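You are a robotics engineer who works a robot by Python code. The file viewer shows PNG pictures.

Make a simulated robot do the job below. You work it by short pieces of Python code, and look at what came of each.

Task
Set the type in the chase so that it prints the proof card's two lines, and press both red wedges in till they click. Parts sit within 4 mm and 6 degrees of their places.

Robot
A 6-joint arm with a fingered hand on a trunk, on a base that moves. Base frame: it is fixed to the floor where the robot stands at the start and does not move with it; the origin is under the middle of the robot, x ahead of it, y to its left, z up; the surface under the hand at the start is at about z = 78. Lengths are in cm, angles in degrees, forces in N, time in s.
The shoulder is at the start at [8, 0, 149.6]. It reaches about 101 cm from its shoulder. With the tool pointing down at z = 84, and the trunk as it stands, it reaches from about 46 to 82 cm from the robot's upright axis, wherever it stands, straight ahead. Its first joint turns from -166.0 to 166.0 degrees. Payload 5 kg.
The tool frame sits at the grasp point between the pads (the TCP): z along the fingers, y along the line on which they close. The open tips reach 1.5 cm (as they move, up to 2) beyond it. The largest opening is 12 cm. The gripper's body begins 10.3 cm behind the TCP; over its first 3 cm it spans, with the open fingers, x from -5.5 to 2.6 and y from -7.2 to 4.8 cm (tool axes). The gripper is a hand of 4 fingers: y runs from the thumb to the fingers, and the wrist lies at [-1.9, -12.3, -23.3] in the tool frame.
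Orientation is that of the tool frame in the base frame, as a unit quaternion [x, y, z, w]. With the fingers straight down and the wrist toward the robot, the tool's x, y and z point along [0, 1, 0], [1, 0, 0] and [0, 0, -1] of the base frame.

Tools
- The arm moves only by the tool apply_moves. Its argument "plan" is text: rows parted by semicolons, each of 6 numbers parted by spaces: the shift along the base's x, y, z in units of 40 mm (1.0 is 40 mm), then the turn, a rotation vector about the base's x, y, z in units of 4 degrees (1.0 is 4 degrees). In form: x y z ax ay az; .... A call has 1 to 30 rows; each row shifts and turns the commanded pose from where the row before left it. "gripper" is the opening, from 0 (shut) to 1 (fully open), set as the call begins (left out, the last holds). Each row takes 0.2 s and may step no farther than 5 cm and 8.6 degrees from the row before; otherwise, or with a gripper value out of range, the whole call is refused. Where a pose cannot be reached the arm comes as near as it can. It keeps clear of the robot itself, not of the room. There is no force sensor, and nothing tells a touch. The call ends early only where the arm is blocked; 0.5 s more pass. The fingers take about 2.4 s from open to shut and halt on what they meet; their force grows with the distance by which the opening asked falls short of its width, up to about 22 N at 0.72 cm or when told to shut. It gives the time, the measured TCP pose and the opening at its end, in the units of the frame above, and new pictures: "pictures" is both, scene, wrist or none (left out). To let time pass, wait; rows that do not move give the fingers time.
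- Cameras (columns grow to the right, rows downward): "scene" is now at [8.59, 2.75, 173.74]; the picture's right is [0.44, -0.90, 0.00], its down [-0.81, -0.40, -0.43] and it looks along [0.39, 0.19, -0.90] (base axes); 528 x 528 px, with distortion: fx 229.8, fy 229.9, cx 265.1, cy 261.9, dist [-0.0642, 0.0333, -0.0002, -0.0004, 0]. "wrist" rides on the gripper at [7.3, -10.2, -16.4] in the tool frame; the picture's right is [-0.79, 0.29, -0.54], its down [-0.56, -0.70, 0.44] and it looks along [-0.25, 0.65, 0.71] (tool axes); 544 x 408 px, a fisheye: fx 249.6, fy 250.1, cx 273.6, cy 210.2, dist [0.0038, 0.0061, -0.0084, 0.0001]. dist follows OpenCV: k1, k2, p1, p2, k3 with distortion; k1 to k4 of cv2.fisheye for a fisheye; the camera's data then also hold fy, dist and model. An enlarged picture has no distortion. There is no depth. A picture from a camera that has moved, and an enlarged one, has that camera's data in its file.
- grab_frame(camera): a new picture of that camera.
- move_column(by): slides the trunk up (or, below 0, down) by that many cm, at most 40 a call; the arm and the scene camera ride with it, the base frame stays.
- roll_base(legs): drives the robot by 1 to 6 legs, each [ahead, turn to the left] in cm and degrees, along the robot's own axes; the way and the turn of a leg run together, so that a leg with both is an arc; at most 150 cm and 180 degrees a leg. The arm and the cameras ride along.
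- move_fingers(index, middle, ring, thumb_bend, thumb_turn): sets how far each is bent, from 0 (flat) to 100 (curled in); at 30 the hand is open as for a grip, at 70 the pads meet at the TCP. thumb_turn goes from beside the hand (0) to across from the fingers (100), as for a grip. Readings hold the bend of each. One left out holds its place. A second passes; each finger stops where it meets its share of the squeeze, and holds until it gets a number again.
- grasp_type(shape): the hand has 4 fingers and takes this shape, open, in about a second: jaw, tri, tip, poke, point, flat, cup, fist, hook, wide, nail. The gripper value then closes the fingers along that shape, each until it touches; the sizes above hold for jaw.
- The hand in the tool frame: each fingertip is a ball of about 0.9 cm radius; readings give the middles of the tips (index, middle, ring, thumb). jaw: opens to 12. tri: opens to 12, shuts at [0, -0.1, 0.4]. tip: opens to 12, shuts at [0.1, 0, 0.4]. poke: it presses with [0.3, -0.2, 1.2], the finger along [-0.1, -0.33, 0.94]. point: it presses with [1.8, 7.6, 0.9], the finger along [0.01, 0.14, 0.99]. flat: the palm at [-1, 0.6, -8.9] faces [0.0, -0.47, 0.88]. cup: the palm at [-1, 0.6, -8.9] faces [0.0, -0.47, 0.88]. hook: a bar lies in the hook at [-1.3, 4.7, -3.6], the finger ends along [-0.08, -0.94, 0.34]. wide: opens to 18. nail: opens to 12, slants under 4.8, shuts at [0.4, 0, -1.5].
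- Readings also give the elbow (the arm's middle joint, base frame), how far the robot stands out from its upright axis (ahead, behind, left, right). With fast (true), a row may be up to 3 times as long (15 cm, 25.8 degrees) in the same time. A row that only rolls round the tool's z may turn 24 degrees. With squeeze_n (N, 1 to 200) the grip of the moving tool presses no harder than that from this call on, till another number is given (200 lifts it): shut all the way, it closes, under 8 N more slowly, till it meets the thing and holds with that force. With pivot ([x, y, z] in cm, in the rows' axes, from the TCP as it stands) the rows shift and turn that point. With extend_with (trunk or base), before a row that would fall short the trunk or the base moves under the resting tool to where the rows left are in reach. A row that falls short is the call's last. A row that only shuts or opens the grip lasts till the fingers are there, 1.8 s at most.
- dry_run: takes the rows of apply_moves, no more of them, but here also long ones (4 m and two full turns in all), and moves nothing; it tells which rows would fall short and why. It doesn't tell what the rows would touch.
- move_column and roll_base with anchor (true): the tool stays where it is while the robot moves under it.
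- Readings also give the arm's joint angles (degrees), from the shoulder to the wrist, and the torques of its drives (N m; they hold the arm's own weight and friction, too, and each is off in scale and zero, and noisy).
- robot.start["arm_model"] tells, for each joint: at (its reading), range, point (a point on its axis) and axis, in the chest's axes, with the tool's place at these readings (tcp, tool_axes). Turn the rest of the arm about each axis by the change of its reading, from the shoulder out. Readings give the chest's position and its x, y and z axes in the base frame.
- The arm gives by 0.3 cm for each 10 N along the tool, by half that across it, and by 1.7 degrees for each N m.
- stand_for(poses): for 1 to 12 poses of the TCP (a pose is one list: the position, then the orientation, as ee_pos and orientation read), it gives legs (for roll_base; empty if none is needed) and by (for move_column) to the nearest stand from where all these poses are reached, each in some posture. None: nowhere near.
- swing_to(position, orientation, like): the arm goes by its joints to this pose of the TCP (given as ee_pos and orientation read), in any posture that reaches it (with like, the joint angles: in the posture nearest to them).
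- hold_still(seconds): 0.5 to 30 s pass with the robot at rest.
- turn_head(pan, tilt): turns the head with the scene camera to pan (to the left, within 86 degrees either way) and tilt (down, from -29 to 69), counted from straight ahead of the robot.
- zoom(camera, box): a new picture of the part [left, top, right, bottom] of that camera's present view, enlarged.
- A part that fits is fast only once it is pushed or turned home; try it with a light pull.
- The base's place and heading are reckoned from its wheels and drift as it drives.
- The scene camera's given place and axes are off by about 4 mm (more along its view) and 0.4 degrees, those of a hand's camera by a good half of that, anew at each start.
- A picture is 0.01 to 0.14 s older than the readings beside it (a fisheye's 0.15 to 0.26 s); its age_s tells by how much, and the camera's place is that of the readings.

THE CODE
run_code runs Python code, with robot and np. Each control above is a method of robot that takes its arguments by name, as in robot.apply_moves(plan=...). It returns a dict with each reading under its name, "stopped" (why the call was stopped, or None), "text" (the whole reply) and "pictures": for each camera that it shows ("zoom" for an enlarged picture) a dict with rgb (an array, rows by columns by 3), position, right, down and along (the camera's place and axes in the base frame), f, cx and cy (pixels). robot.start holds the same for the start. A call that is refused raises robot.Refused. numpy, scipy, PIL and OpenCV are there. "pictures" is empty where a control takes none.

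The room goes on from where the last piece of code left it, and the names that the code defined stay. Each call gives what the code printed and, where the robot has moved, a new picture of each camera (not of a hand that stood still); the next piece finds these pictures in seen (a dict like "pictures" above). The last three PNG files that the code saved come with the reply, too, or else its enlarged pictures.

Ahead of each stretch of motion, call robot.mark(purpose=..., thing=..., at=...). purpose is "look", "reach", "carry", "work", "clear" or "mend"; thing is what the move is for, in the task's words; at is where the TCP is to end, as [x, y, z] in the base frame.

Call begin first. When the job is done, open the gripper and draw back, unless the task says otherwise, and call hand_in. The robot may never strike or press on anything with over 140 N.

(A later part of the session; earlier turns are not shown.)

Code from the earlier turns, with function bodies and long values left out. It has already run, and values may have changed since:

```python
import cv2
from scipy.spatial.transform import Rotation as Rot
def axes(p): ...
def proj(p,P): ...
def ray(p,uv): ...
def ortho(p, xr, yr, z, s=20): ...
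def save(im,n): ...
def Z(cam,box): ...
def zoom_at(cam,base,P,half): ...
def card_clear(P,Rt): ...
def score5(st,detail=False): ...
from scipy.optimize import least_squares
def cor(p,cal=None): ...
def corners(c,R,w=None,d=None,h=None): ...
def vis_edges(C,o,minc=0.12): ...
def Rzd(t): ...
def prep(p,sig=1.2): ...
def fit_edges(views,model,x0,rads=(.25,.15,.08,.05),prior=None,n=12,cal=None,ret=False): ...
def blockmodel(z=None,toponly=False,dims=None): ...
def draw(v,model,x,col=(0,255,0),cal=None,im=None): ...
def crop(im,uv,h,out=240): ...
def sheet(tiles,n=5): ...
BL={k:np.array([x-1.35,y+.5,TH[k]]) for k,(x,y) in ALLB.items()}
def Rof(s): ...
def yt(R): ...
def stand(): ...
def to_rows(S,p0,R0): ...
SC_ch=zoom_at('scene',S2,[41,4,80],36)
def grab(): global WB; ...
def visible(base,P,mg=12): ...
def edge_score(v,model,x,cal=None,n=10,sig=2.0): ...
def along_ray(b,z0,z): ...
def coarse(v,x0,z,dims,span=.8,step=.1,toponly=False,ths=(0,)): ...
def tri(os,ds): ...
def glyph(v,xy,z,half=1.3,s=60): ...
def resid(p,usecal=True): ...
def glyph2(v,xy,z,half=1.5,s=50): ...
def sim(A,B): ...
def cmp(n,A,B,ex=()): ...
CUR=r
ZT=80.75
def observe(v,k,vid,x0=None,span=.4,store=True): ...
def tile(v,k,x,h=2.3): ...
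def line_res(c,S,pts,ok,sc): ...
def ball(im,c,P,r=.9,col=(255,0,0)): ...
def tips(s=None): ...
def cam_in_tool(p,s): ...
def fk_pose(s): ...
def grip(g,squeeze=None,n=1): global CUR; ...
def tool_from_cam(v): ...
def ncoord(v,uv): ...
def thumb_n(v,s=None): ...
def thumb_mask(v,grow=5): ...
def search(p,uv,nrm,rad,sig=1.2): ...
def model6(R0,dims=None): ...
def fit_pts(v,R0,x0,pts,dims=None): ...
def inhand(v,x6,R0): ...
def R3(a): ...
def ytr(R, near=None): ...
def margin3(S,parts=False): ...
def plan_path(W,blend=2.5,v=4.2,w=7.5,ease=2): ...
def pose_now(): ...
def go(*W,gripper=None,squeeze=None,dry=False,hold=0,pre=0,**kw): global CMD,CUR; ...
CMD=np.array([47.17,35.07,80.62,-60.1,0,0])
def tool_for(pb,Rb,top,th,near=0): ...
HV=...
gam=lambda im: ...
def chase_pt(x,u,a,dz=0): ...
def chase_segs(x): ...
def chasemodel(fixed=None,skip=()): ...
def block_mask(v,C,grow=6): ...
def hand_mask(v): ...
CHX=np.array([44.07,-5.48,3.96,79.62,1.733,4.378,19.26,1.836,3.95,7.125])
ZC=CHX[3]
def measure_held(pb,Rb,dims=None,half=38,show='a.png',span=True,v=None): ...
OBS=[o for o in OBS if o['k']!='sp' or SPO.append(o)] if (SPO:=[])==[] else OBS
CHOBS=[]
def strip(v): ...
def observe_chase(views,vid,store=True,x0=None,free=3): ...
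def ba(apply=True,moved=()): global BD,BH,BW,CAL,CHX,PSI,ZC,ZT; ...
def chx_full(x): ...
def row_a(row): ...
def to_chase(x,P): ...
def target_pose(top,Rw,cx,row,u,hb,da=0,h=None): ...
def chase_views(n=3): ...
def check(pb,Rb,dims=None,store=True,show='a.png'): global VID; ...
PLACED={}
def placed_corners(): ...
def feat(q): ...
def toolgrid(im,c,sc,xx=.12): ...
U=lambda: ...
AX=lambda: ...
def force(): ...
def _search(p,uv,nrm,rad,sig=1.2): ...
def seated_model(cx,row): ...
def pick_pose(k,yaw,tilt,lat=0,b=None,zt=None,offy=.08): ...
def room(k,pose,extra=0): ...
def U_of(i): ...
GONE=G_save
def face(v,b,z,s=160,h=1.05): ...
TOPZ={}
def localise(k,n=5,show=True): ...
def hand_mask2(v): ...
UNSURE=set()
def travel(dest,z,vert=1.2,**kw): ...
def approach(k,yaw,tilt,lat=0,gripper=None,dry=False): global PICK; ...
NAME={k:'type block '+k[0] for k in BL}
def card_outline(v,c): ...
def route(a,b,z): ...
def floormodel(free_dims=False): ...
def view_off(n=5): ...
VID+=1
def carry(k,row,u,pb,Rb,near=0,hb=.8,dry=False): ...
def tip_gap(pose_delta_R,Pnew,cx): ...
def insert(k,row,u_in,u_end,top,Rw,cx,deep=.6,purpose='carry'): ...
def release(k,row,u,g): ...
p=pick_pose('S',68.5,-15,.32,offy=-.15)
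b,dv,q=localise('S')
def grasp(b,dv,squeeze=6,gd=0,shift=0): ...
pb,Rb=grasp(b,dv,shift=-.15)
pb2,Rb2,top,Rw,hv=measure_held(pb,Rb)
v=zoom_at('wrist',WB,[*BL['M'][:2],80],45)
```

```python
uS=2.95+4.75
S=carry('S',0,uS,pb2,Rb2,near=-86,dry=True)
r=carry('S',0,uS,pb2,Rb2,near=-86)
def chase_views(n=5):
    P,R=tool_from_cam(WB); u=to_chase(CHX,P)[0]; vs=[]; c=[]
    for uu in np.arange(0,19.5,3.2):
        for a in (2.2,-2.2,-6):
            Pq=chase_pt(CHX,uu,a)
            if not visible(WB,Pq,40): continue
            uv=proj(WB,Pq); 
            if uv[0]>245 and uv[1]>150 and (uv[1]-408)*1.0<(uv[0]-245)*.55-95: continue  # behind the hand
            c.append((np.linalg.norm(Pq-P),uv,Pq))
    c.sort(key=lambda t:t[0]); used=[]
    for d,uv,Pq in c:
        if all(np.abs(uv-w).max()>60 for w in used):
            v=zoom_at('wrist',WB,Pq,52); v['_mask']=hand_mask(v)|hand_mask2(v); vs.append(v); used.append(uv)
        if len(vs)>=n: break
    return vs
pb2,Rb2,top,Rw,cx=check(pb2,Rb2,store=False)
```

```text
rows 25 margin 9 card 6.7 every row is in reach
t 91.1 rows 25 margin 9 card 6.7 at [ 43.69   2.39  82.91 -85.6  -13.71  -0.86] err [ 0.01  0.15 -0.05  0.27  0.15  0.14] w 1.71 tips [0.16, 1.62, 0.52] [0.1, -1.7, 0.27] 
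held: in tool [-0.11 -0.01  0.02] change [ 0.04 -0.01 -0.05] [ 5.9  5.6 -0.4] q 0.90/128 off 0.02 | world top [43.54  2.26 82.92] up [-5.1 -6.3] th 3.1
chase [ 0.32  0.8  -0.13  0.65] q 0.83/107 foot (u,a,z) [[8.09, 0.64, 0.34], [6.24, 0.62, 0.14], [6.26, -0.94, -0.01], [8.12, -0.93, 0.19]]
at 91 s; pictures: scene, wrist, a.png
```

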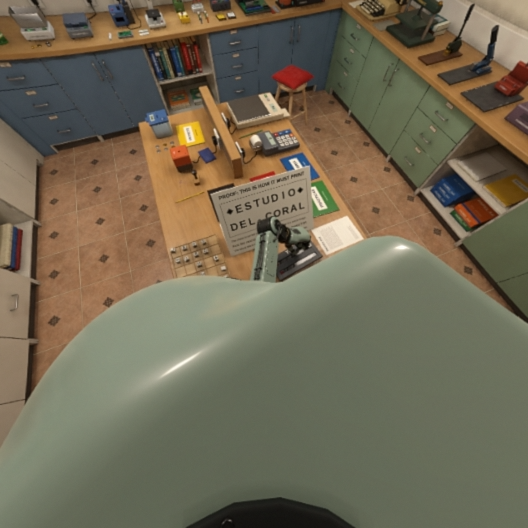

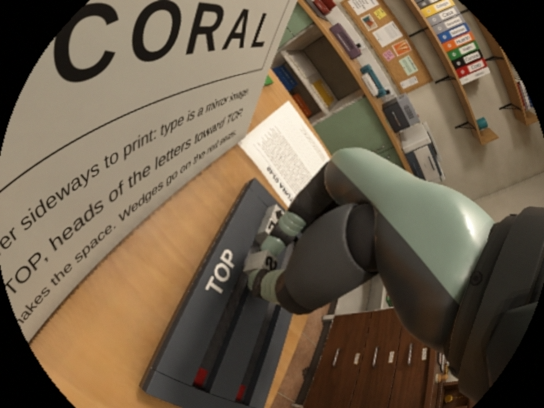

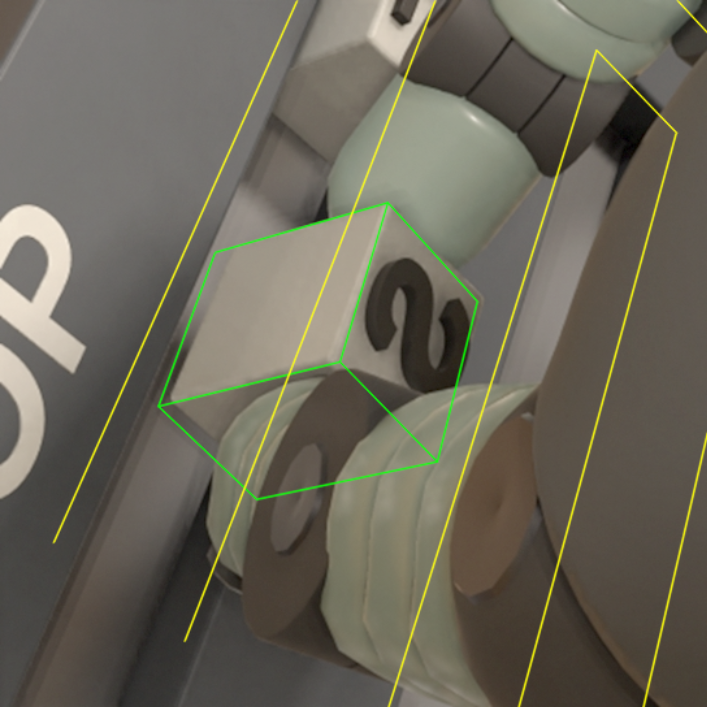

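```python
HANDPOLY=np.array([[243,283],[247,268],[258,238],[275,208],[296,180],[322,153],[345,144],[372,150],[410,172],[500,205],[543,205],[543,407],[455,407],[440,365],[405,330],[372,283],[340,303],[300,319],[280,314],[255,300]],float)
def poly_mask(v):
    e=np.vstack([a+np.linspace(0,1,8,endpoint=False)[:,None]*(b-a) for a,b in zip(HANDPOLY,np.roll(HANDPOLY,-1,0))])
    d=ray(WB,e); d=d[d@np.array(v['along'])>.15]; uv=proj(v,np.array(v['position'])+d*10); m=np.zeros((544,544),np.uint8)
    cv2.fillPoly(m,[np.round(np.clip(uv,-2e4,2e4)).astype(np.int32)],1); return m>0
def chase_views(n=6):
    P,R=tool_from_cam(WB); vs=[]; S=chase_segs(CHX); X=np.concatenate([S[:,0]*(1-t)+S[:,1]*t for t in (.2,.5,.8)]); uv=proj(WB,X)
    ok=np.array([visible(WB,x,14) and cv2.pointPolygonTest(HANDPOLY.astype(np.float32),tuple(map(float,p)),False)<0 for x,p in zip(X,uv)]); uv=uv[ok]; wt=1/(8+np.linalg.norm(X[ok]-P,axis=1))
    while len(uv)>5 and len(vs)<n:
        cov=(np.abs(uv[:,None]-uv[None]).max(2)<46); i=(cov@wt).argmax(); c=np.clip(uv[i],50,[494,358])
        v=Z('wrist',[c[0]-50,c[1]-50,c[0]+50,c[1]+50]); v['_mask']=poly_mask(v); vs.append(v); wt=wt[~cov[i]]; uv=uv[~cov[i]]
    return vs
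def fit_chase(cv_):
    pr=lambda x:np.repeat((x-CHX[:4])*[.03,.03,.03,.06],12)
    x,q=fit_edges(cv_,chasemodel(CHX),CHX[:4],rads=(.3,.2,.12,.07,.04),prior=pr); return chx_full(x),q
def chase_fit_now(extra=()):
    cv_=chase_views()
    for v in cv_:
        for C in list(extra)+placed_corners(): v['_mask']|=block_mask(v,C,10)
    cx,q=fit_chase(cv_); return cx,q,cv_
cx,q,cv_=chase_fit_now([corners(top,Rw)]); print(np.round(cx[:4]-CHX[:4],2),q)
def tint(im,v): im=im.copy(); im[v['_mask']]=im[v['_mask']]//2; return im
save(sheet([tint(gam(draw(v,chasemodel(cx),cx)),v) for v in cv_],3),'b.png')
P,R=tool_from_cam(WB); v=zoom_at('wrist',WB,P+R@[0,0,.9],26); save(cv2.resize(gam(v['rgb']),None,fx=1.5,fy=1.5),'a.png')
```

```text
[-0.2  -0.17 -0.02  0.07] (np.float64(0.839344262295082), 305)
at 91 s; pictures: b.png, a.png
```

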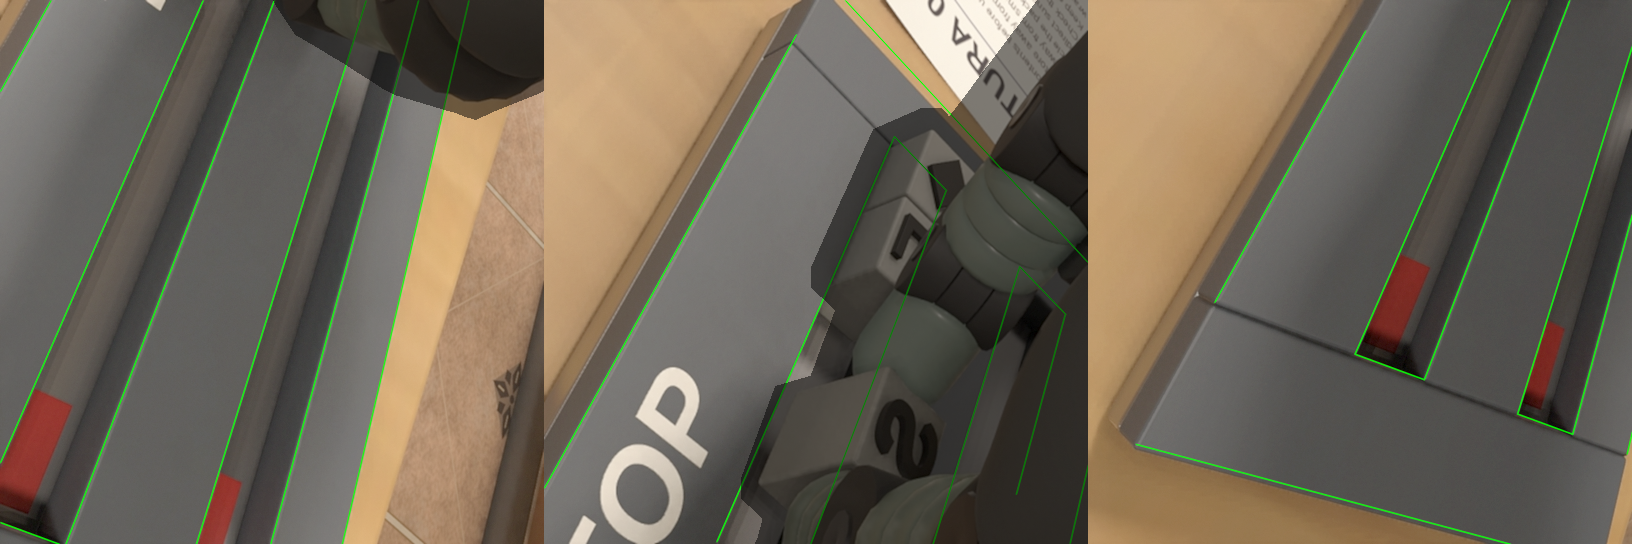

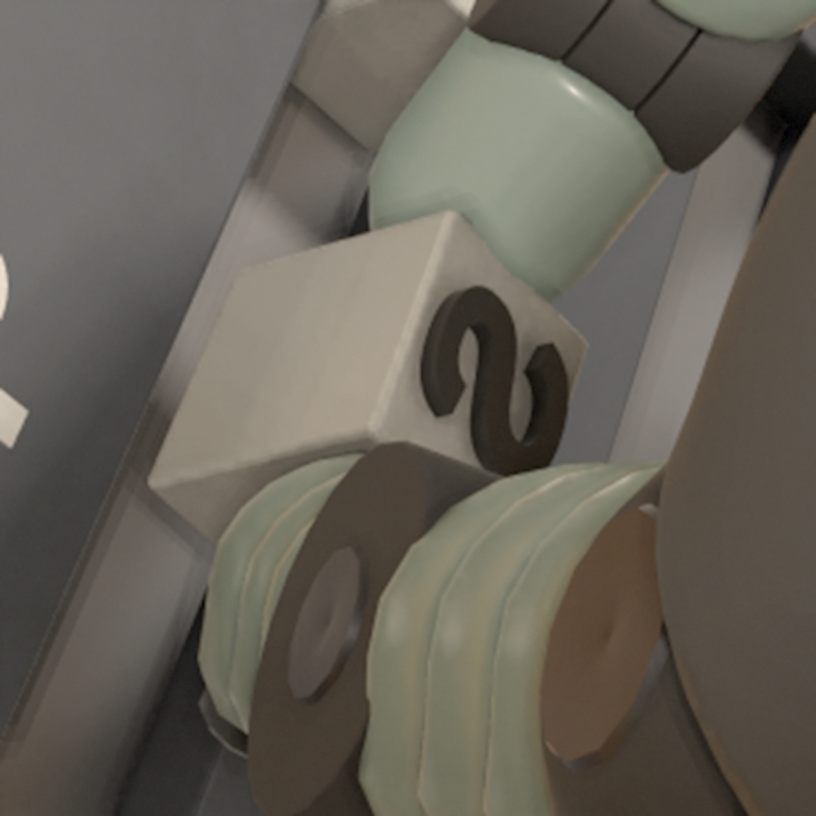

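```python
def strength(views,model,x,rad=.035,n=16,cap=.2):
    tot=0; t=np.linspace(.12,.88,n)
    for v in views:
        c=cor(v); S,_=model(x,c,None); P=S[:,0,None]+t[None,:,None]*(S[:,1]-S[:,0])[:,None]; e=proj(c,S); d=e[:,1]-e[:,0]; d/=np.linalg.norm(d,axis=1,keepdims=True)
        nr=np.repeat(np.stack([-d[:,1],d[:,0]],1),n,0); sc=c['f']/((P.mean((0,1))-c['position'])@c['along']); uv=proj(c,P).reshape(-1,2)
        q,ok,st=search(v,uv,nr,max(2.,rad*sc)); r=np.linalg.norm(q-uv,axis=1)/sc; tot+=(np.sqrt(np.minimum(st,cap)/cap)*np.exp(-(r/.025)**2))[ok].sum()
    return tot
def fit_chase(cv_,verbose=False):
    pr=lambda x:np.repeat((x-CHX[:4])*[.02,.02,.02,.03],8); m=chasemodel(CHX); best=None
    for d,rads in (([0,0,0,0],(.3,.2,.12,.07,.04)),([0,0,0,0],(.15,.1,.06,.04)),([0,.15,0,0],(.15,.1,.06,.04)),([0,-.15,0,0],(.15,.1,.06,.04)),([0,0,0,-.15],(.2,.1,.06,.04)),([0,0,0,.15],(.2,.1,.06,.04))):
        x,q=fit_edges(cv_,m,CHX[:4]+d,rads=rads,prior=pr); s=strength(cv_,m,x)
        if verbose: print(np.round(x-CHX[:4],2),np.round(q,2),round(s))
        if best is None or s>best[0]: best=(s,x,q)
        if best[2][0]>.95 and best[2][1]>300 and not verbose: break
    return chx_full(best[1]),best[2]
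cx,q=fit_chase(cv_,True)
save(sheet([tint(gam(draw(v,chasemodel(cx),cx)),v) for v in cv_],3),'b.png')
def measure_held(pb,Rb,dims=None,half=38,show='a.png',v=None,verbose=False):
    P,R=tool_from_cam(WB); v=v or zoom_at('wrist',WB,P+R@[0,0,.9],half); v['_mask']=thumb_mask(v); P,R=tool_from_cam(v)
    R0=R@Rb; x0=np.r_[P+R@pb,0,0,0]; m=model6(R0,dims); best=None
    ti,tt=np.array(CUR['fingertips'][0]),np.array(CUR['fingertips'][3]); mid=P+R@((ti+tt)/2); k=0 if abs(Rb[1,0])>.7 else 1
    def RW(x): return Rot.from_rotvec(np.radians(x[3:6])).as_matrix()@R0
    prior=lambda x:np.r_[np.full(40,((x[:3]-mid)@RW(x)[:,k])*.12),x[3:6]*.002]
    starts=[(0,0,0,0,(.07,.05,.035))]+[(dx,dz,rx,ry,(.12,.07,.04)) for rx,ry in ((0,0),(-4,0),(4,0),(0,5),(0,-5)) for dx,dz in ((0,0),(0,-.18),(.12,0),(-.12,0))]
    for dx,dz,rx,ry,rads in starts:
        dR=Rot.from_rotvec(np.radians(R@[rx,ry,0])); xs=np.r_[mid+dR.apply(x0[:3]-mid)+R@[dx,0,dz],np.degrees(dR.as_rotvec())]; Rw=RW(xs); xs[:3]-=((xs[:3]-mid)@Rw[:,k])*Rw[:,k]
        try: x,q=fit_edges([v],m,xs,rads=rads,n=16,prior=prior)
        except Exception as e: continue
        off=(x[:3]-mid)@RW(x)[:,k]; sc=strength([v],m,x)-60*max(0,abs(off)-.06)
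        if verbose: print(np.round(R.T@(x[:3]-x0[:3]),2),np.round(R.T@x[3:6],1),round(sc,1))
        if best is None or sc>best[0]: best=(sc,x,q,off)
    sc,x,q,off=best; pb2,Rb2=inhand(v,x,R0); Rw=RW(x)
    if show: save(cv2.resize(gam(draw(v,m,x)),None,fx=1.3,fy=1.3),show)
    print('held: in tool',np.round(pb2,2),'change',np.round(pb2-pb,2),np.round(np.degrees(Rot.from_matrix(Rb2@Rb.T).as_rotvec()),1),'q %.2f/%d'%q,'s %.0f off %.2f'%(sc,off),'| top',np.round(x[:3],2),'up',np.round(np.degrees(Rw[:2,2]),1),'th %.1f'%np.degrees(np.arctan2(Rw[1,0],Rw[0,0])))
    return pb2,Rb2,x[:3],Rw,v
pb2,Rb2,top,Rw,hv=measure_held(pb+[.1,0,-.15],Rb,verbose=True)
```

```text
[-0.2  -0.17 -0.02  0.08] [  0.83 289.  ] 210
[ 0.13 -0.06  0.68 -0.07] [  0.74 141.  ] 59
[0.17 0.18 0.14 0.13] [  0.81 115.  ] 46
[ 0.13 -0.06  0.68 -0.07] [  0.75 138.  ] 59
[ 0.08 -0.06 -0.18 -0.08] [  0.91 160.  ] 105
[-0.21 -0.1  -0.02  0.06] [  0.85 302.  ] 202
[-0.01  0.01  0.04] [-2.4  1.1 -0.6] 41.1
[-0.01  0.01  0.04] [-2.2  1.1 -0.5] 41.2
[ 0.05  0.02 -0.12] [2.  0.6 0.2] 49.3
[0.07 0.02 0.01] [-0.9 -1.5  0.2] 50.9
[-0.13 -0.02  0.06] [-3.  -1.2  0.4] 18.1
[-0.01  0.01  0.04] [-2.2  1.1 -0.5] 41.2
[ 0.05  0.02 -0.12] [1.9 0.6 0.2] 49.3
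[0.07 0.02 0.01] [-0.9 -1.6  0.2] 50.5
[-0.06 -0.01  0.02] [-2.   3.7 -0.4] 33.9
[-0.01  0.01  0.04] [-2.2  1.1 -0.5] 41.3
[ 0.05  0.02 -0.12] [2.  0.6 0.2] 49.2
[ 0.06  0.02 -0.06] [ 4.6  3.2 -0.2] 46.7
[-0.07  0.07 -0.  ] [ 6.   1.5 -6.1] 18.6
[-0.01  0.01  0.04] [-2.2  1.1 -0.5] 41.3
[-0.04  0.   -0.06] [0.9 3.5 0.9] 36.1
[ 0.06 -0.02  0.03] [-4.1  7.6 -3.1] 43.5
[-0.09 -0.01  0.07] [-2.9  3.9 -0.5] 33.3
[-0.01  0.01  0.05] [-2.4  1.1 -0.7] 41.3
[ 0.05  0.02 -0.12] [2.  0.6 0.2] 49.2
[0.07 0.02 0.01] [-0.9 -1.5  0.2] 50.9
[-0.13 -0.05  0.02] [-1.9 -5.8  4.7] 15.8
held: in tool [-0.11 -0.01  0.1 ] change [0.07 0.02 0.01] [-0.9 -1.5  0.2] q 0.95/131 s 51 off -0.03 | top [43.52  2.26 82.84] up [0.3 1.8] th 4.6
at 91 s; pictures: b.png, a.png
```

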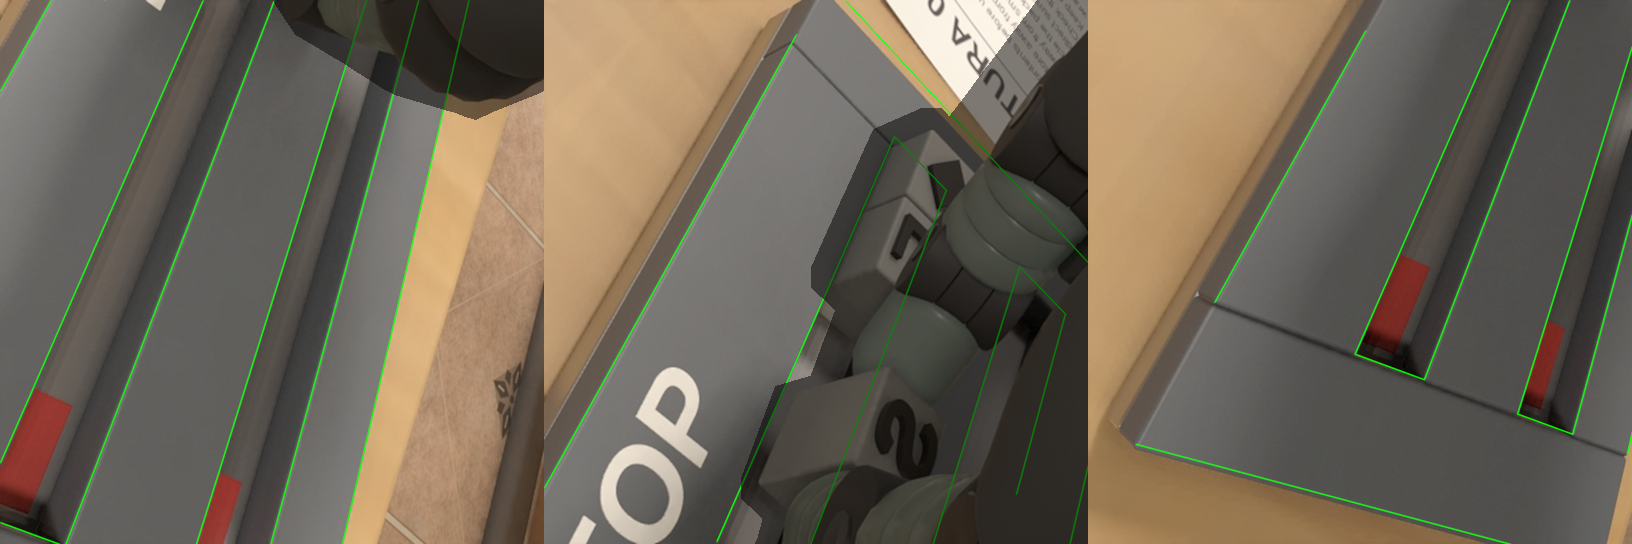

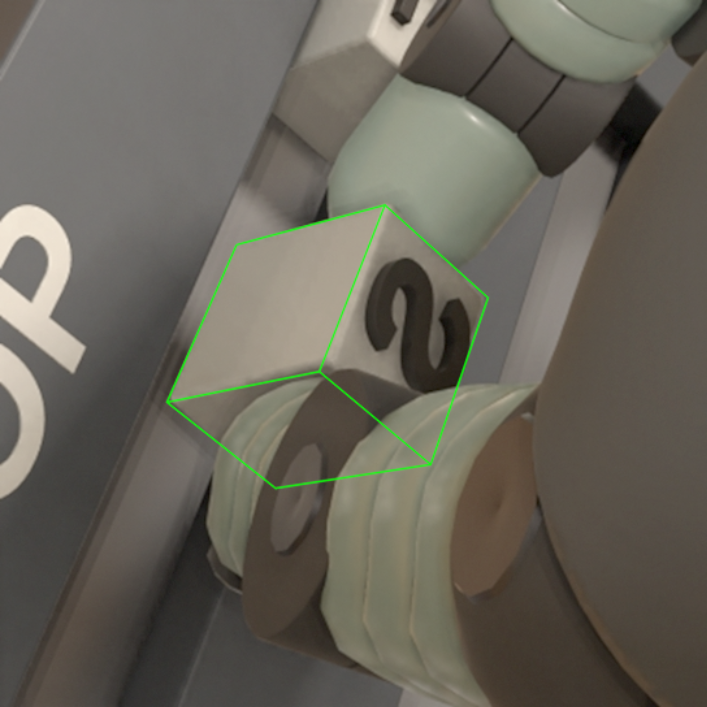

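```python
def chase6(base,extra=False):
    def m(x,c,sel):
        S=chase_segs(np.r_[x[:4],base[4:]]); ctr=chase_pt(np.r_[x[:4],base[4:]],9.6,-2); S=Rot.from_rotvec(np.radians([x[4],x[5],0])).apply((S-ctr).reshape(-1,3)).reshape(S.shape)+ctr
        if sel is None:
            uv=proj(c,S.mean(1)); sel=[i for i in range(len(S)) if -60<uv[i,0]<600 and -60<uv[i,1]<600 and i not in (24,25,26,29,30,31)]
        return S[sel],sel
    return m
m6=chase6(CHX)
for d in ([-.2,-.17,0,.08],[-.3,-.05,0,-.05],[-.35,0,0,-.12],[-.25,-.05,0,0],[-.3,.05,0,-.05]):
    x,q=fit_edges(cv_,m6,np.r_[CHX[:4]+d,0,0],rads=(.2,.12,.07,.04),prior=lambda x:np.repeat(x[4:]*.05,6)); print(np.round(x-np.r_[CHX[:4],0,0],2),np.round(q,2),round(strength(cv_,m6,x)))
xr=(33,50);yr=(-10,19); out=np.zeros((17*45,29*45,3),np.uint8)
for v_ in cv_:
    o=ortho(cor(v_),xr,yr,cx[3],45); mm=cv2.erode((o.sum(2)>0).astype(np.uint8),np.ones((5,5)))>0; mm&=out.sum(2)==0; out[mm]=o[mm]
out=gam(out)
for a,b_ in chase_segs(cx):
    for p_ in (a,b_): cv2.circle(out,(int(round((yr[1]-p_[1])*45-.5)),int(round((xr[1]-p_[0])*45-.5))),2,(0,255,0),-1)
save(out,'b.png')
```

```text
[-0.3  -0.17 -0.15 -0.05  0.31  0.48] [  0.87 278.  ] 224
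[-0.28 -0.09 -0.06 -0.03  0.08  0.46] [  0.89 288.  ] 224
[-0.28 -0.09 -0.06 -0.03  0.08  0.46] [  0.89 288.  ] 224
[-0.28 -0.09 -0.06 -0.03  0.09  0.46] [  0.89 288.  ] 224
[-0.23  0.06 -0.05  0.06  0.08  0.04] [  0.8 258. ] 184
at 91 s; pictures: b.png
```

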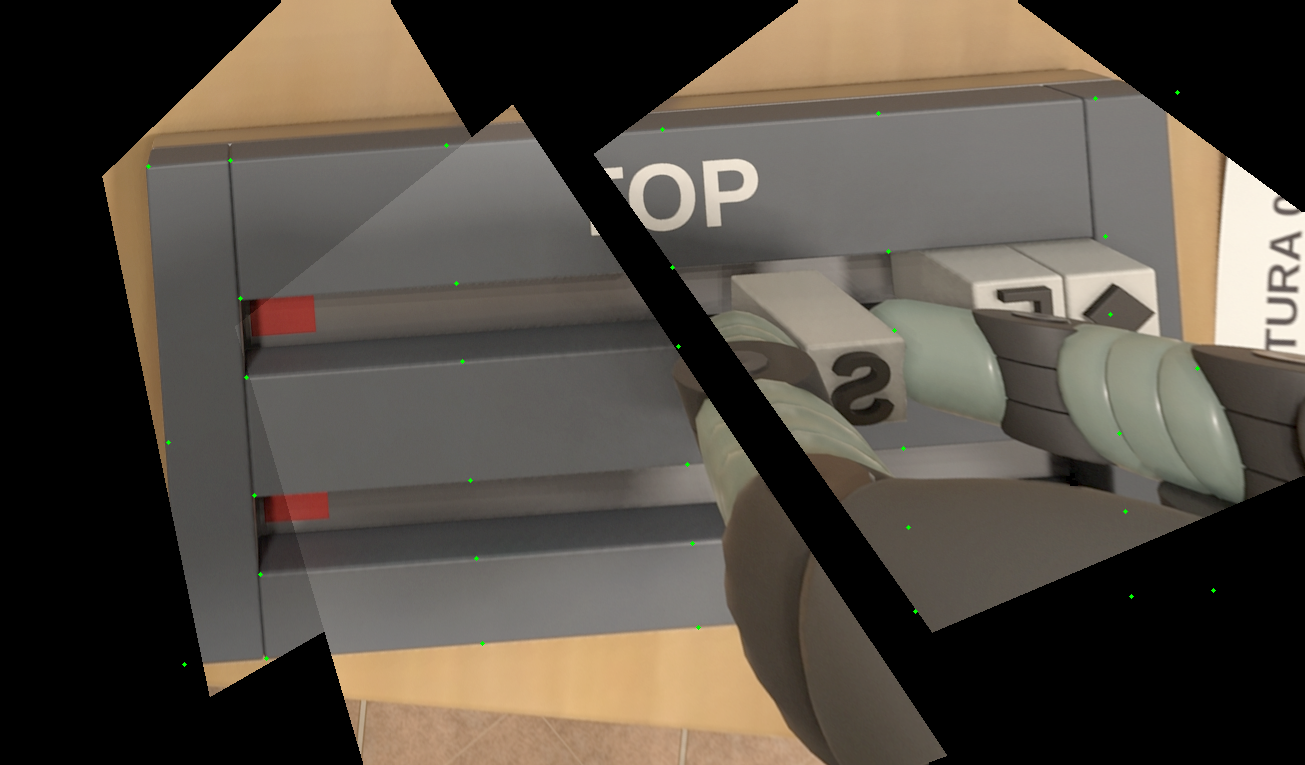

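```python
mS=chasemodel()
for d in ([.2,.25,0],[.3,.3,0],[.35,.4,0]):
    x,q=fit_edges([SC_ch],mS,CHX+np.r_[d,np.zeros(7)],rads=(.3,.2,.15),prior=lambda x:np.repeat([(x[3]-CHX[3])],30)); print('scene',np.round(x,2),np.round(q,2),'ratio',round((x[6]+2*x[7])/(x[8]+x[9]),4))
print('model',np.round(CHX,2),round((CHX[6]+2*CHX[7])/(CHX[8]+CHX[9]),4))
x,q=fit_edges(cv_,mS,np.r_[cx[:4],CHX[4:]]+[0,.2,0,0,0,0,-.2,0,0,0],rads=(.2,.12,.07,.04),prior=lambda x:np.repeat([(x[3]-CHX[3])],30)); print('here',np.round(x,2),np.round(q,2),round((x[6]+2*x[7])/(x[8]+x[9]),4))
x,q=fit_edges(HV,mS,CHX,rads=(.2,.12,.07,.04),prior=lambda x:np.repeat([(x[3]-CHX[3])],30)); print('view 3',np.round(x,2),np.round(q,2),round((x[6]+2*x[7])/(x[8]+x[9]),4))
print(cam_in_tool(WB,CUR),np.round(ytr(tool_from_cam(WB)[1],CMD[3])-CMD[3:],2),np.round(tool_from_cam(WB)[0]-CMD[:3],2))
```

```text
scene [44.15 -5.12  4.32 79.93  1.72  4.4  19.28  1.83  4.    7.16] [  0.94 414.  ] ratio 2.0553
scene [44.15 -5.12  4.32 79.93  1.72  4.4  19.28  1.83  4.    7.16] [  0.94 414.  ] ratio 2.0553
scene [44.15 -5.12  4.32 79.93  1.72  4.4  19.28  1.83  4.    7.16] [  0.94 414.  ] ratio 2.0553
model [44.08 -5.45  4.17 79.93  1.75  4.39 19.27  1.83  3.95  7.15] 2.067
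here [43.81 -5.38  4.14 79.93  1.71  4.4  19.02  1.9   3.96  7.19] [  0.99 314.  ] 2.0468
view 3 [43.93 -5.51  4.1  79.93  1.73  4.36 19.2   1.83  3.94  7.1 ] [  0.96 684.  ] 2.0706
(array([  7.266, -10.048, -16.449]), array([-35.07,  48.03, 140.55])) [ 0.21 -0.04  0.07] [-0.03  0.02 -0.05]
at 91 s; pictures: none, as the robot has not moved
```

```python
xh,q,obs=fit_edges(cv_,mS,np.r_[cx[:4],CHX[4:]]+[0,.2,0,0,0,0,-.2,0,0,0],rads=(.2,.12,.07,.04),prior=lambda x:np.repeat([(x[3]-CHX[3])],30),ret=True)
for v,(sel,pts,ok,nr,sc) in zip(cv_,obs): CHOBS.append(dict(vid=VID,cam=strip(v),sel=sel,pts=pts,ok=ok,sc=sc))
VID+=1
print([(o['vid'],int(o['ok'].sum())) for o in CHOBS])
ba(apply=False)
O_keep=list(OBS); OBS[:]=[o for o in OBS if o['vid']!=3]; ba(apply=False)
C_keep=list(CHOBS); CHOBS[:]=[o for o in CHOBS if o['vid']!=0]; ba(apply=False)
OBS[:]=O_keep; CHOBS[:]=C_keep
```

```text
[(3, 164), (3, 147), (3, 123), (3, 108), (3, 112), (0, 362), (12, 73), (12, 81), (12, 104), (12, 65), (13, 98), (13, 92), (13, 130), (13, 75), (19, 125), (19, 39), (19, 120)]
cal [ 0.059 -0.15  -0.308  0.115  0.009 -0.136] sd [0.05 0.04 0.06 0.06 0.06 0.06] ZT 80.97+-0.07 dims [1.87  1.572 2.204] views 9
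chase [43.994 -5.444  4.096 80.033  1.742  4.385 19.252  1.834  3.945  7.14 ] sd [0.04 0.04 0.07 0.07] view noise rms [0.046 0.046 0.031 0.057 0.044 0.032]
cal [ 0.058 -0.155 -0.303  0.097  0.018 -0.132] sd [0.05 0.04 0.06 0.06 0.06 0.06] ZT 80.97+-0.08 dims [1.87  1.572 2.198] views 9
chase [43.995 -5.451  4.068 80.038  1.741  4.385 19.251  1.837  3.944  7.14 ] sd [0.04 0.04 0.07 0.07] view noise rms [0.048 0.048 0.03  0.05  0.042 0.031]
cal [ 0.053 -0.099 -0.203  0.177 -0.033 -0.203] sd [0.05 0.05 0.07 0.1  0.08 0.11] ZT 80.93+-0.09 dims [1.864 1.567 2.194] views 9
chase [43.96  -5.42   4.191 80.112  1.726  4.348 19.077  1.819  3.92   7.079] sd [0.04 0.05 0.17 0.08] view noise rms [0.034 0.048 0.022 0.052 0.034 0.029]
at 91 s; pictures: none, as the robot has not moved
```

```python
CHOBS[:]=[o for o in CHOBS if o['vid']!=VID-1]
cx=np.r_[43.82,-5.47,4.14,79.95,CHX[4:]]
P,R=tool_from_cam(WB); v=zoom_at('wrist',WB,P+R@[0,0,.9],26); v['_mask']=thumb_mask(v)
uvC=proj(cor(v),corners(top,Rw))*1.5; pts={}
for p_ in ((453,208),(591,344),(373,433),(241,267),(146,485)):
    i=np.linalg.norm(uvC-p_,axis=1).argmin(); pts[i]=np.array(p_)/1.5-.17
ti,tt=np.array(CUR['fingertips'][0]),np.array(CUR['fingertips'][3]); mid=P+R@((ti+tt)/2); c=cor(v)
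def res(x):
    Rr=Rot.from_rotvec(np.radians(x[3:6])).as_matrix()@Rw; C=corners(x[:3],Rr)
    return np.r_[np.concatenate([proj(c,C[i])-uv for i,uv in pts.items()]),((x[:3]-mid)@Rr[:,1])/.04*1.5]
s=least_squares(res,np.r_[top,0,0,0]); Rr=Rot.from_rotvec(np.radians(s.x[3:6])).as_matrix()@Rw
print(np.round(s.x[:3]-top,2),np.round(s.x[3:],1),np.round(s.fun,1))
print('auto foot',np.round(to_chase(cx,corners(top,Rw)[4:]).mean(0),2),'corner foot',np.round(to_chase(cx,corners(s.x[:3],Rr)[4:]).mean(0),2))
```

```text
[-0.02 -0.05  0.04] [ 2.7 -1.5 -1.3] [ 2.6 -0.6  2.7 -1.1 -1.8  0.9 -2.1  1.2 -1.7  0.3 -2.6]
auto foot [7.66 0.24 0.69] corner foot [7.71 0.29 0.72]
at 91 s; pictures: 514_zoom.png
```

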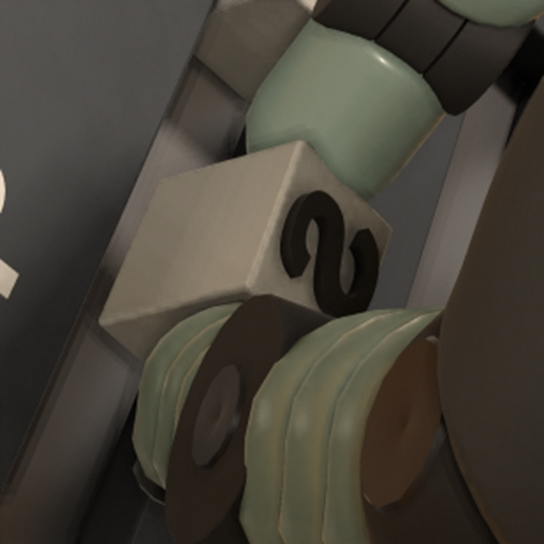

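```python
top=(top+s.x[:3])/2; Rw=Rot.from_rotvec(np.radians(s.x[3:6]/2)).as_matrix()@Rw; pb2,Rb2=R.T@(top-P),R.T@Rw
def check(pb,Rb,dims=None,show='a.png',showc=False):
    grab(); pb2,Rb2,top,Rw,hv=measure_held(pb,Rb,dims,show=None); C=corners(top,Rw,*(dims or (None,)*3))
    cx,q,cv_=chase_fit_now([C]); F=to_chase(cx,C[4:]); row=0 if F[:,1].mean()>-2 else 1; F[:,1]-=row_a(row)
    print('chase',np.round(cx[:4]-CHX[:4],2),'q %.2f/%d'%q,'foot u %.2f a %.2f z %.2f'%tuple(F.mean(0)),'a range %.2f %.2f'%(F[:,1].min(),F[:,1].max()),'tool z-cmd %.2f'%(to_chase(cx,tool_from_cam(WB)[0])[2]+ZC-CMD[2]))
    if show: save(cv2.resize(gam(draw(hv,chasemodel(cx),cx,(255,255,0),im=draw(hv,model6(Rw,dims),np.r_[top,0,0,0]))),None,fx=1.2,fy=1.2),show)
    if showc: save(sheet([cv2.resize(tint(gam(draw(v,chasemodel(cx),cx)),v),(400,400)) for v in cv_],3),'b.png')
    return pb2,Rb2,top,Rw,cx
insert('S',0,uS,uS,top,Rw,cx)
pb2,Rb2,top,Rw,cx=check(pb2,Rb2)
```

```text
depth 0.57 tip gap 0.14
t 92.3 rows 6 margin 39 card 6.3 at [ 43.46   2.19  81.66 -85.58 -14.4   -0.71] err [ 0.03 -0.03 -0.02 -0.06 -0.15 -0.26] w 1.71 tips [0.16, 1.62, 0.52] [-0.02, -1.7, 0.32] 
force [ 0.6 -4.7]
held: in tool [-0.12 -0.01  0.05] change [ 0.01 -0.02 -0.04] [ 1.8 -0.1 -1.3] q 0.92/119 s 39 off -0.02 | top [43.43  2.14 81.73] up [ 0.2 -1.7] th 4.8
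chase [-0.06 -0.14  0.09  0.12] q 0.87/280 foot u 7.82 a -0.02 z -0.53 a range -0.81 0.78 tool z-cmd -0.06
at 92 s; pictures: scene, wrist, a.png
```

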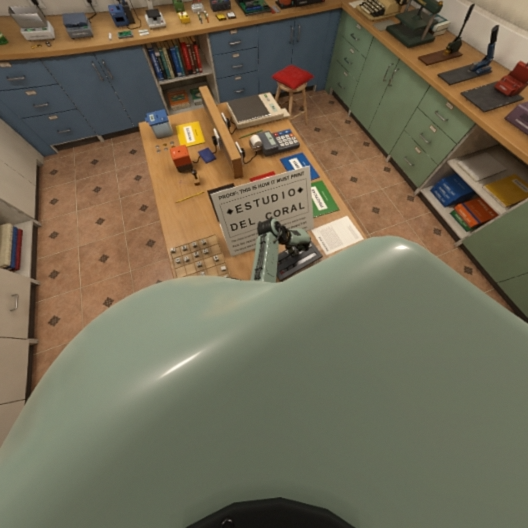

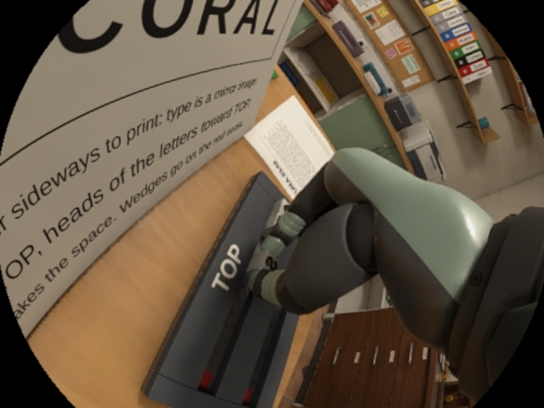

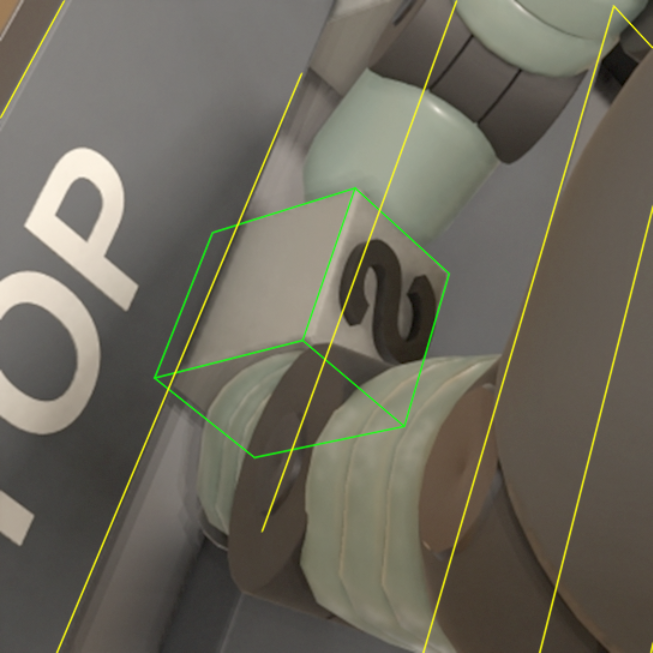

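```python
print(BL['T'],room('T',pick_pose('T',BL['T'][2],0,0,offy=0)),margin3(pick_pose('T',BL['T'][2],0)))
release('S',0,7.78,.21)
r=approach('T',BL['T'][2],0)
b,dv,q=localise('T')
```

```text
[ 46.52920252  35.54384807 -81.3756917 ] (np.float64(0.86), 'D1') [23.45952609]
t 93.8 at [ 43.45   2.2   81.67 -85.58 -14.4   -0.71] w 2.51 tips [0.06, 2.26, 0.43] [0.01, -2.23, 0.27] 
t 96.6 rows 13 margin 19 card 7.1 at [ 46.42  35.8   83.23 -81.28   0.12   0.11] err [0.04 0.2  0.05 0.09 0.12 0.11] w 2.54 tips [0.06, 2.26, 0.43] [0.01, -2.23, 0.27] 
view off [-0.12  0.07 -0.01 -0.07] q 0.83/434 ['D1', 'd1', 'C', 'M', 'G'] | T [ 46.4   35.51 -81.15] moved [-0.13 -0.04  0.22] q 0.96/81 | tool-cmd [0.07 0.16 0.02] 0.2
at 97 s; pictures: scene, wrist, p.png
```

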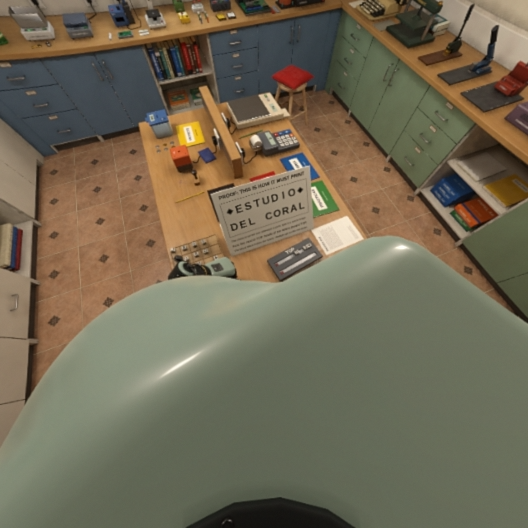

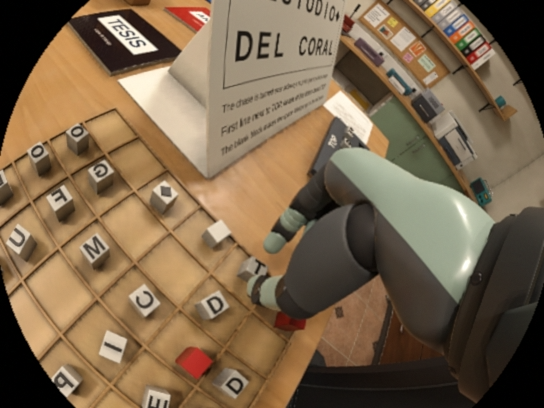

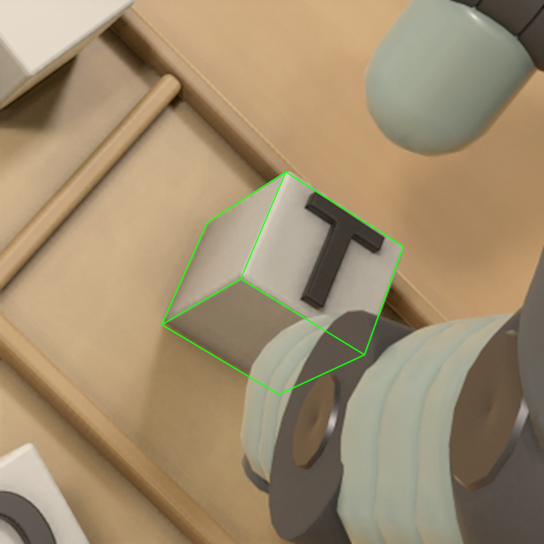

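```python
pb,Rb=grasp(b,dv)
grab(); pb2,Rb2,top,Rw,hv=measure_held(pb,Rb,show='p.png')
def held_ok(): 
    w=CUR['fingertips'][0][1]-CUR['fingertips'][3][1]; assert 2.75<w<3.7,w
held_ok()
r=carry('T',0,7.78+1.87+.55,pb2,Rb2)
pb2,Rb2,top,Rw,cx=check(pb2,Rb2)
```

```text
t 97.6 rows 3 margin 22 card 8.8 at [ 46.32  35.54  80.98 -81.28   0.12   0.11] err [ 0.13  0.2  -0.04 -0.13  0.12  0.11] w 2.54 tips [0.06, 2.26, 0.43] [0.01, -2.23, 0.27] 
t 99.1 at [ 46.22  35.54  81.03 -81.28   0.12   0.11] w 1.32 tips [0.24, 1.4, 0.47] [0.07, -1.73, 0.36] 
held: in tool [ 0.23 -0.17  0.02] change [ 0.09 -0.   -0.13] [ 0.5 -0.3 -0.7] q 0.98/139 s 64 off -0.01 | top [46.52 35.67 81.07] up [ 0.3 -0.4] th -80.5
t 102.4 rows 16 margin 10 card 7.1 at [43.66  4.46 82.85  3.49  0.06 -0.73] err [ 0.14 -0.04 -0.1   0.06 -0.22 -0.28] w 1.34 tips [0.24, 1.4, 0.47] [0.07, -1.73, 0.36] 
held: in tool [ 0.27 -0.12  0.26] change [0.04 0.05 0.23] [ 0.5 -2.7 -1.5] q 0.96/138 s 75 off 0.05 | top [43.56  4.76 82.65] up [0.  2.9] th 5.8
chase [ 0.04 -0.   -0.04  0.11] q 0.98/477 foot u 10.12 a 0.17 z 0.41 a range -0.64 0.98 tool z-cmd -0.16
at 102 s; pictures: scene, wrist, p.png, a.png
```

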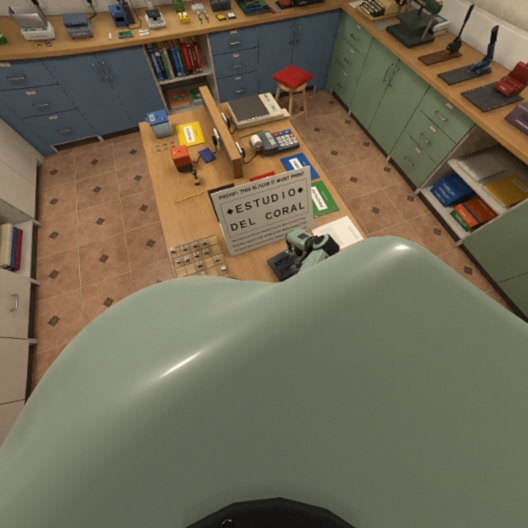

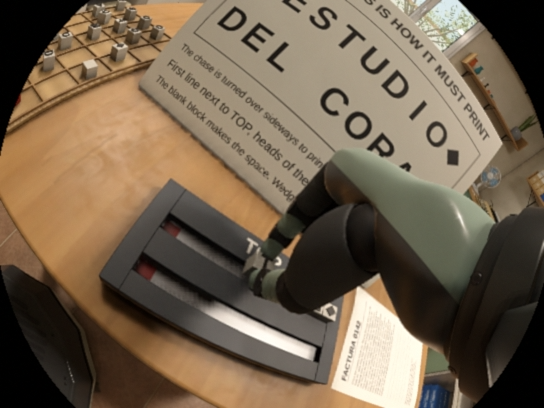

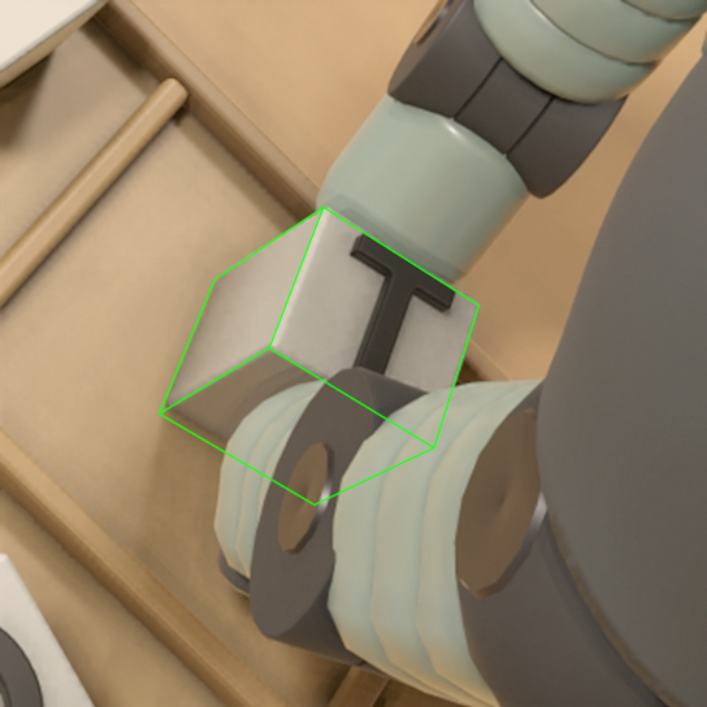

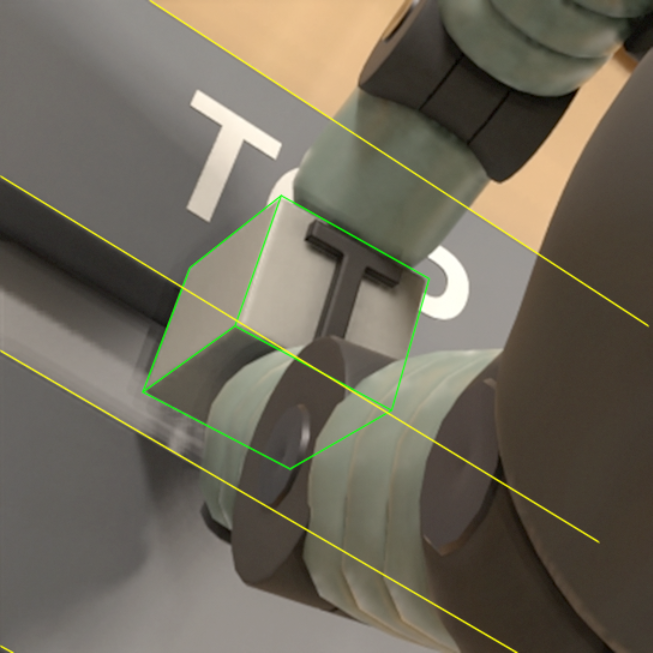

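```python
insert('T',0,7.78+1.87+.35,U_of(3),top,Rw,cx,deep=.7)
pb2,Rb2,top,Rw,cx=check(pb2,Rb2)
v=zoom_at('scene',robot.grab_frame(camera='scene')['pictures']['scene'],chase_pt(CHX,5,0,1),20); save(gam(v['rgb']),'b.png')
```

```text
depth 0.67 tip gap 0.14
t 104.7 rows 11 margin 37 card 6.1 at [43.68  0.95 81.83  2.21  3.23 -0.87] err [ 0.09 -0.01 -0.03  0.44  0.04 -0.23] w 1.34 tips [0.24, 1.4, 0.47] [0.07, -1.73, 0.36] 
force [-0.6 -5. ]
held: in tool [ 0.28 -0.14  0.28] change [ 0.01 -0.02  0.02] [0.6 0.2 0.5] q 0.97/136 s 73 off 0.02 | top [43.5   1.32 81.79] up [ 0.7 -0.3] th 3.9
chase [-0.08  0.03  0.02  0.22] q 0.96/458 foot u 6.77 a -0.03 z -0.56 a range -0.82 0.76 tool z-cmd -0.03
at 105 s; pictures: scene, wrist, a.png, b.png
```

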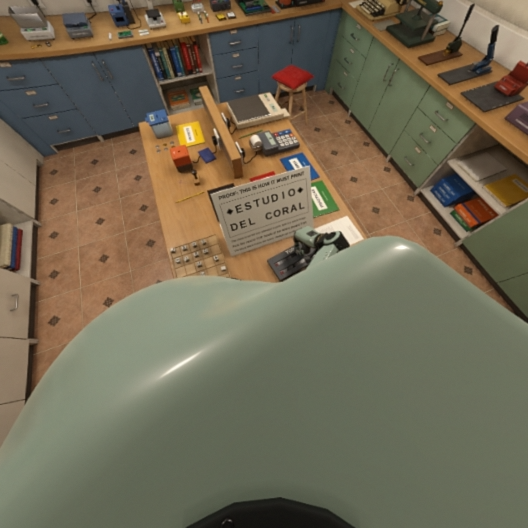

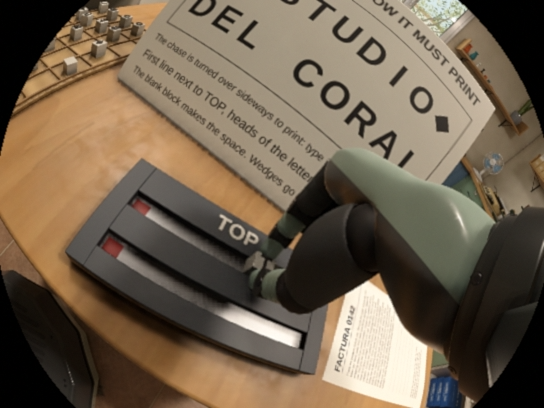

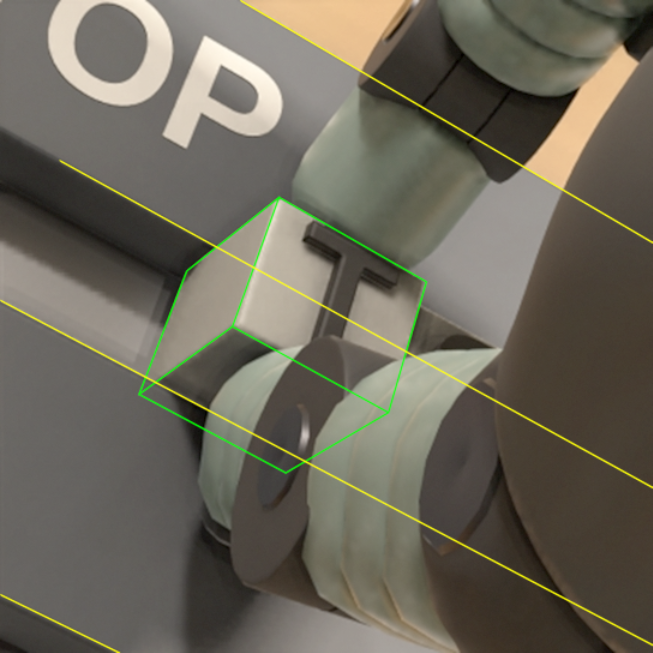

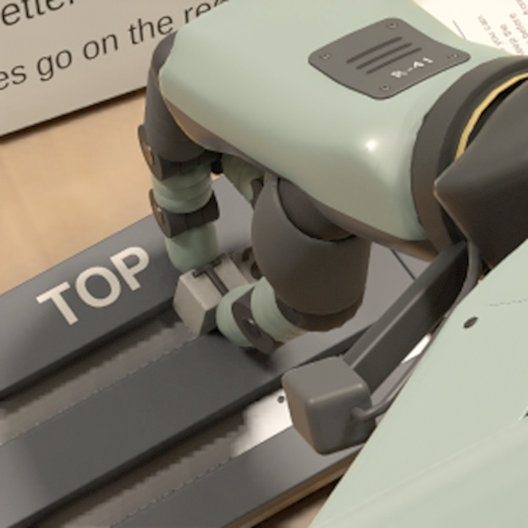

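```python
GD=.5
release('T',0,6.77,.21); PLACED['S']=(0,4.9)
r=approach('U',BL['U'][2],0)
b,dv,q=localise('U')
def look_chase(name='c.png',s=42):
    Sx=robot.grab_frame(camera='scene')['pictures']['scene']; v=zoom_at('scene',Sx,chase_pt(CHX,9.6,-2,1),27); v['wrist']=False
    cs=CHX.copy(); cs[:3]=[44.15,-5.12,4.32]; uu=21.5-(np.arange(int(24*s))+.5)/s; aa=4.3-(np.arange(int(12*s))+.5)/s
    A,Uu=np.meshgrid(aa,uu,indexing='ij'); s_,c_=np.sin(np.radians(cs[2])),np.cos(np.radians(cs[2]))
    X=np.stack([cs[0]+A*c_-Uu*s_,cs[1]+A*s_+Uu*c_,np.full_like(A,ZC+1.3)],-1); uv=proj(v,X).astype(np.float32); im=cv2.remap(v['rgb'],uv[...,0],uv[...,1],cv2.INTER_CUBIC)
    for i in range(11):
        c=int((21.5-(U_of(0)-.945+1.89*i))*s); cv2.line(im,(c,int(2.6*s)),(c,int(3.1*s)),(0,255,255),1); cv2.line(im,(c,int(7*s)),(c,int(7.5*s)),(0,255,255),1)
    save(im,name); return v
v=look_chase()
```

```text
t 106.2 at [43.67  0.98 81.83  2.13  3.06 -0.87] w 2.53 tips [0.15, 2.14, 0.46] [-0.02, -2.16, 0.3] 
t 110.1 rows 17 margin 22 card 6.0 at [62.84 48.09 83.08 15.11  0.21 -0.27] err [ 0.12  0.12 -0.03  0.36  0.21 -0.27] w 2.5 tips [0.15, 2.14, 0.46] [-0.02, -2.16, 0.3] 
view off [-0.04  0.07  0.08 -0.05] q 0.86/430 ['A', 'U', 'L1', 'M', 'P'] | U [62.74 48.13 13.94] moved [-0.02  0.01 -0.82] q 0.91/80 | tool-cmd [-0.01  0.13 -0.03] 0.3
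at 110 s; pictures: scene, wrist, p.png, c.png
```

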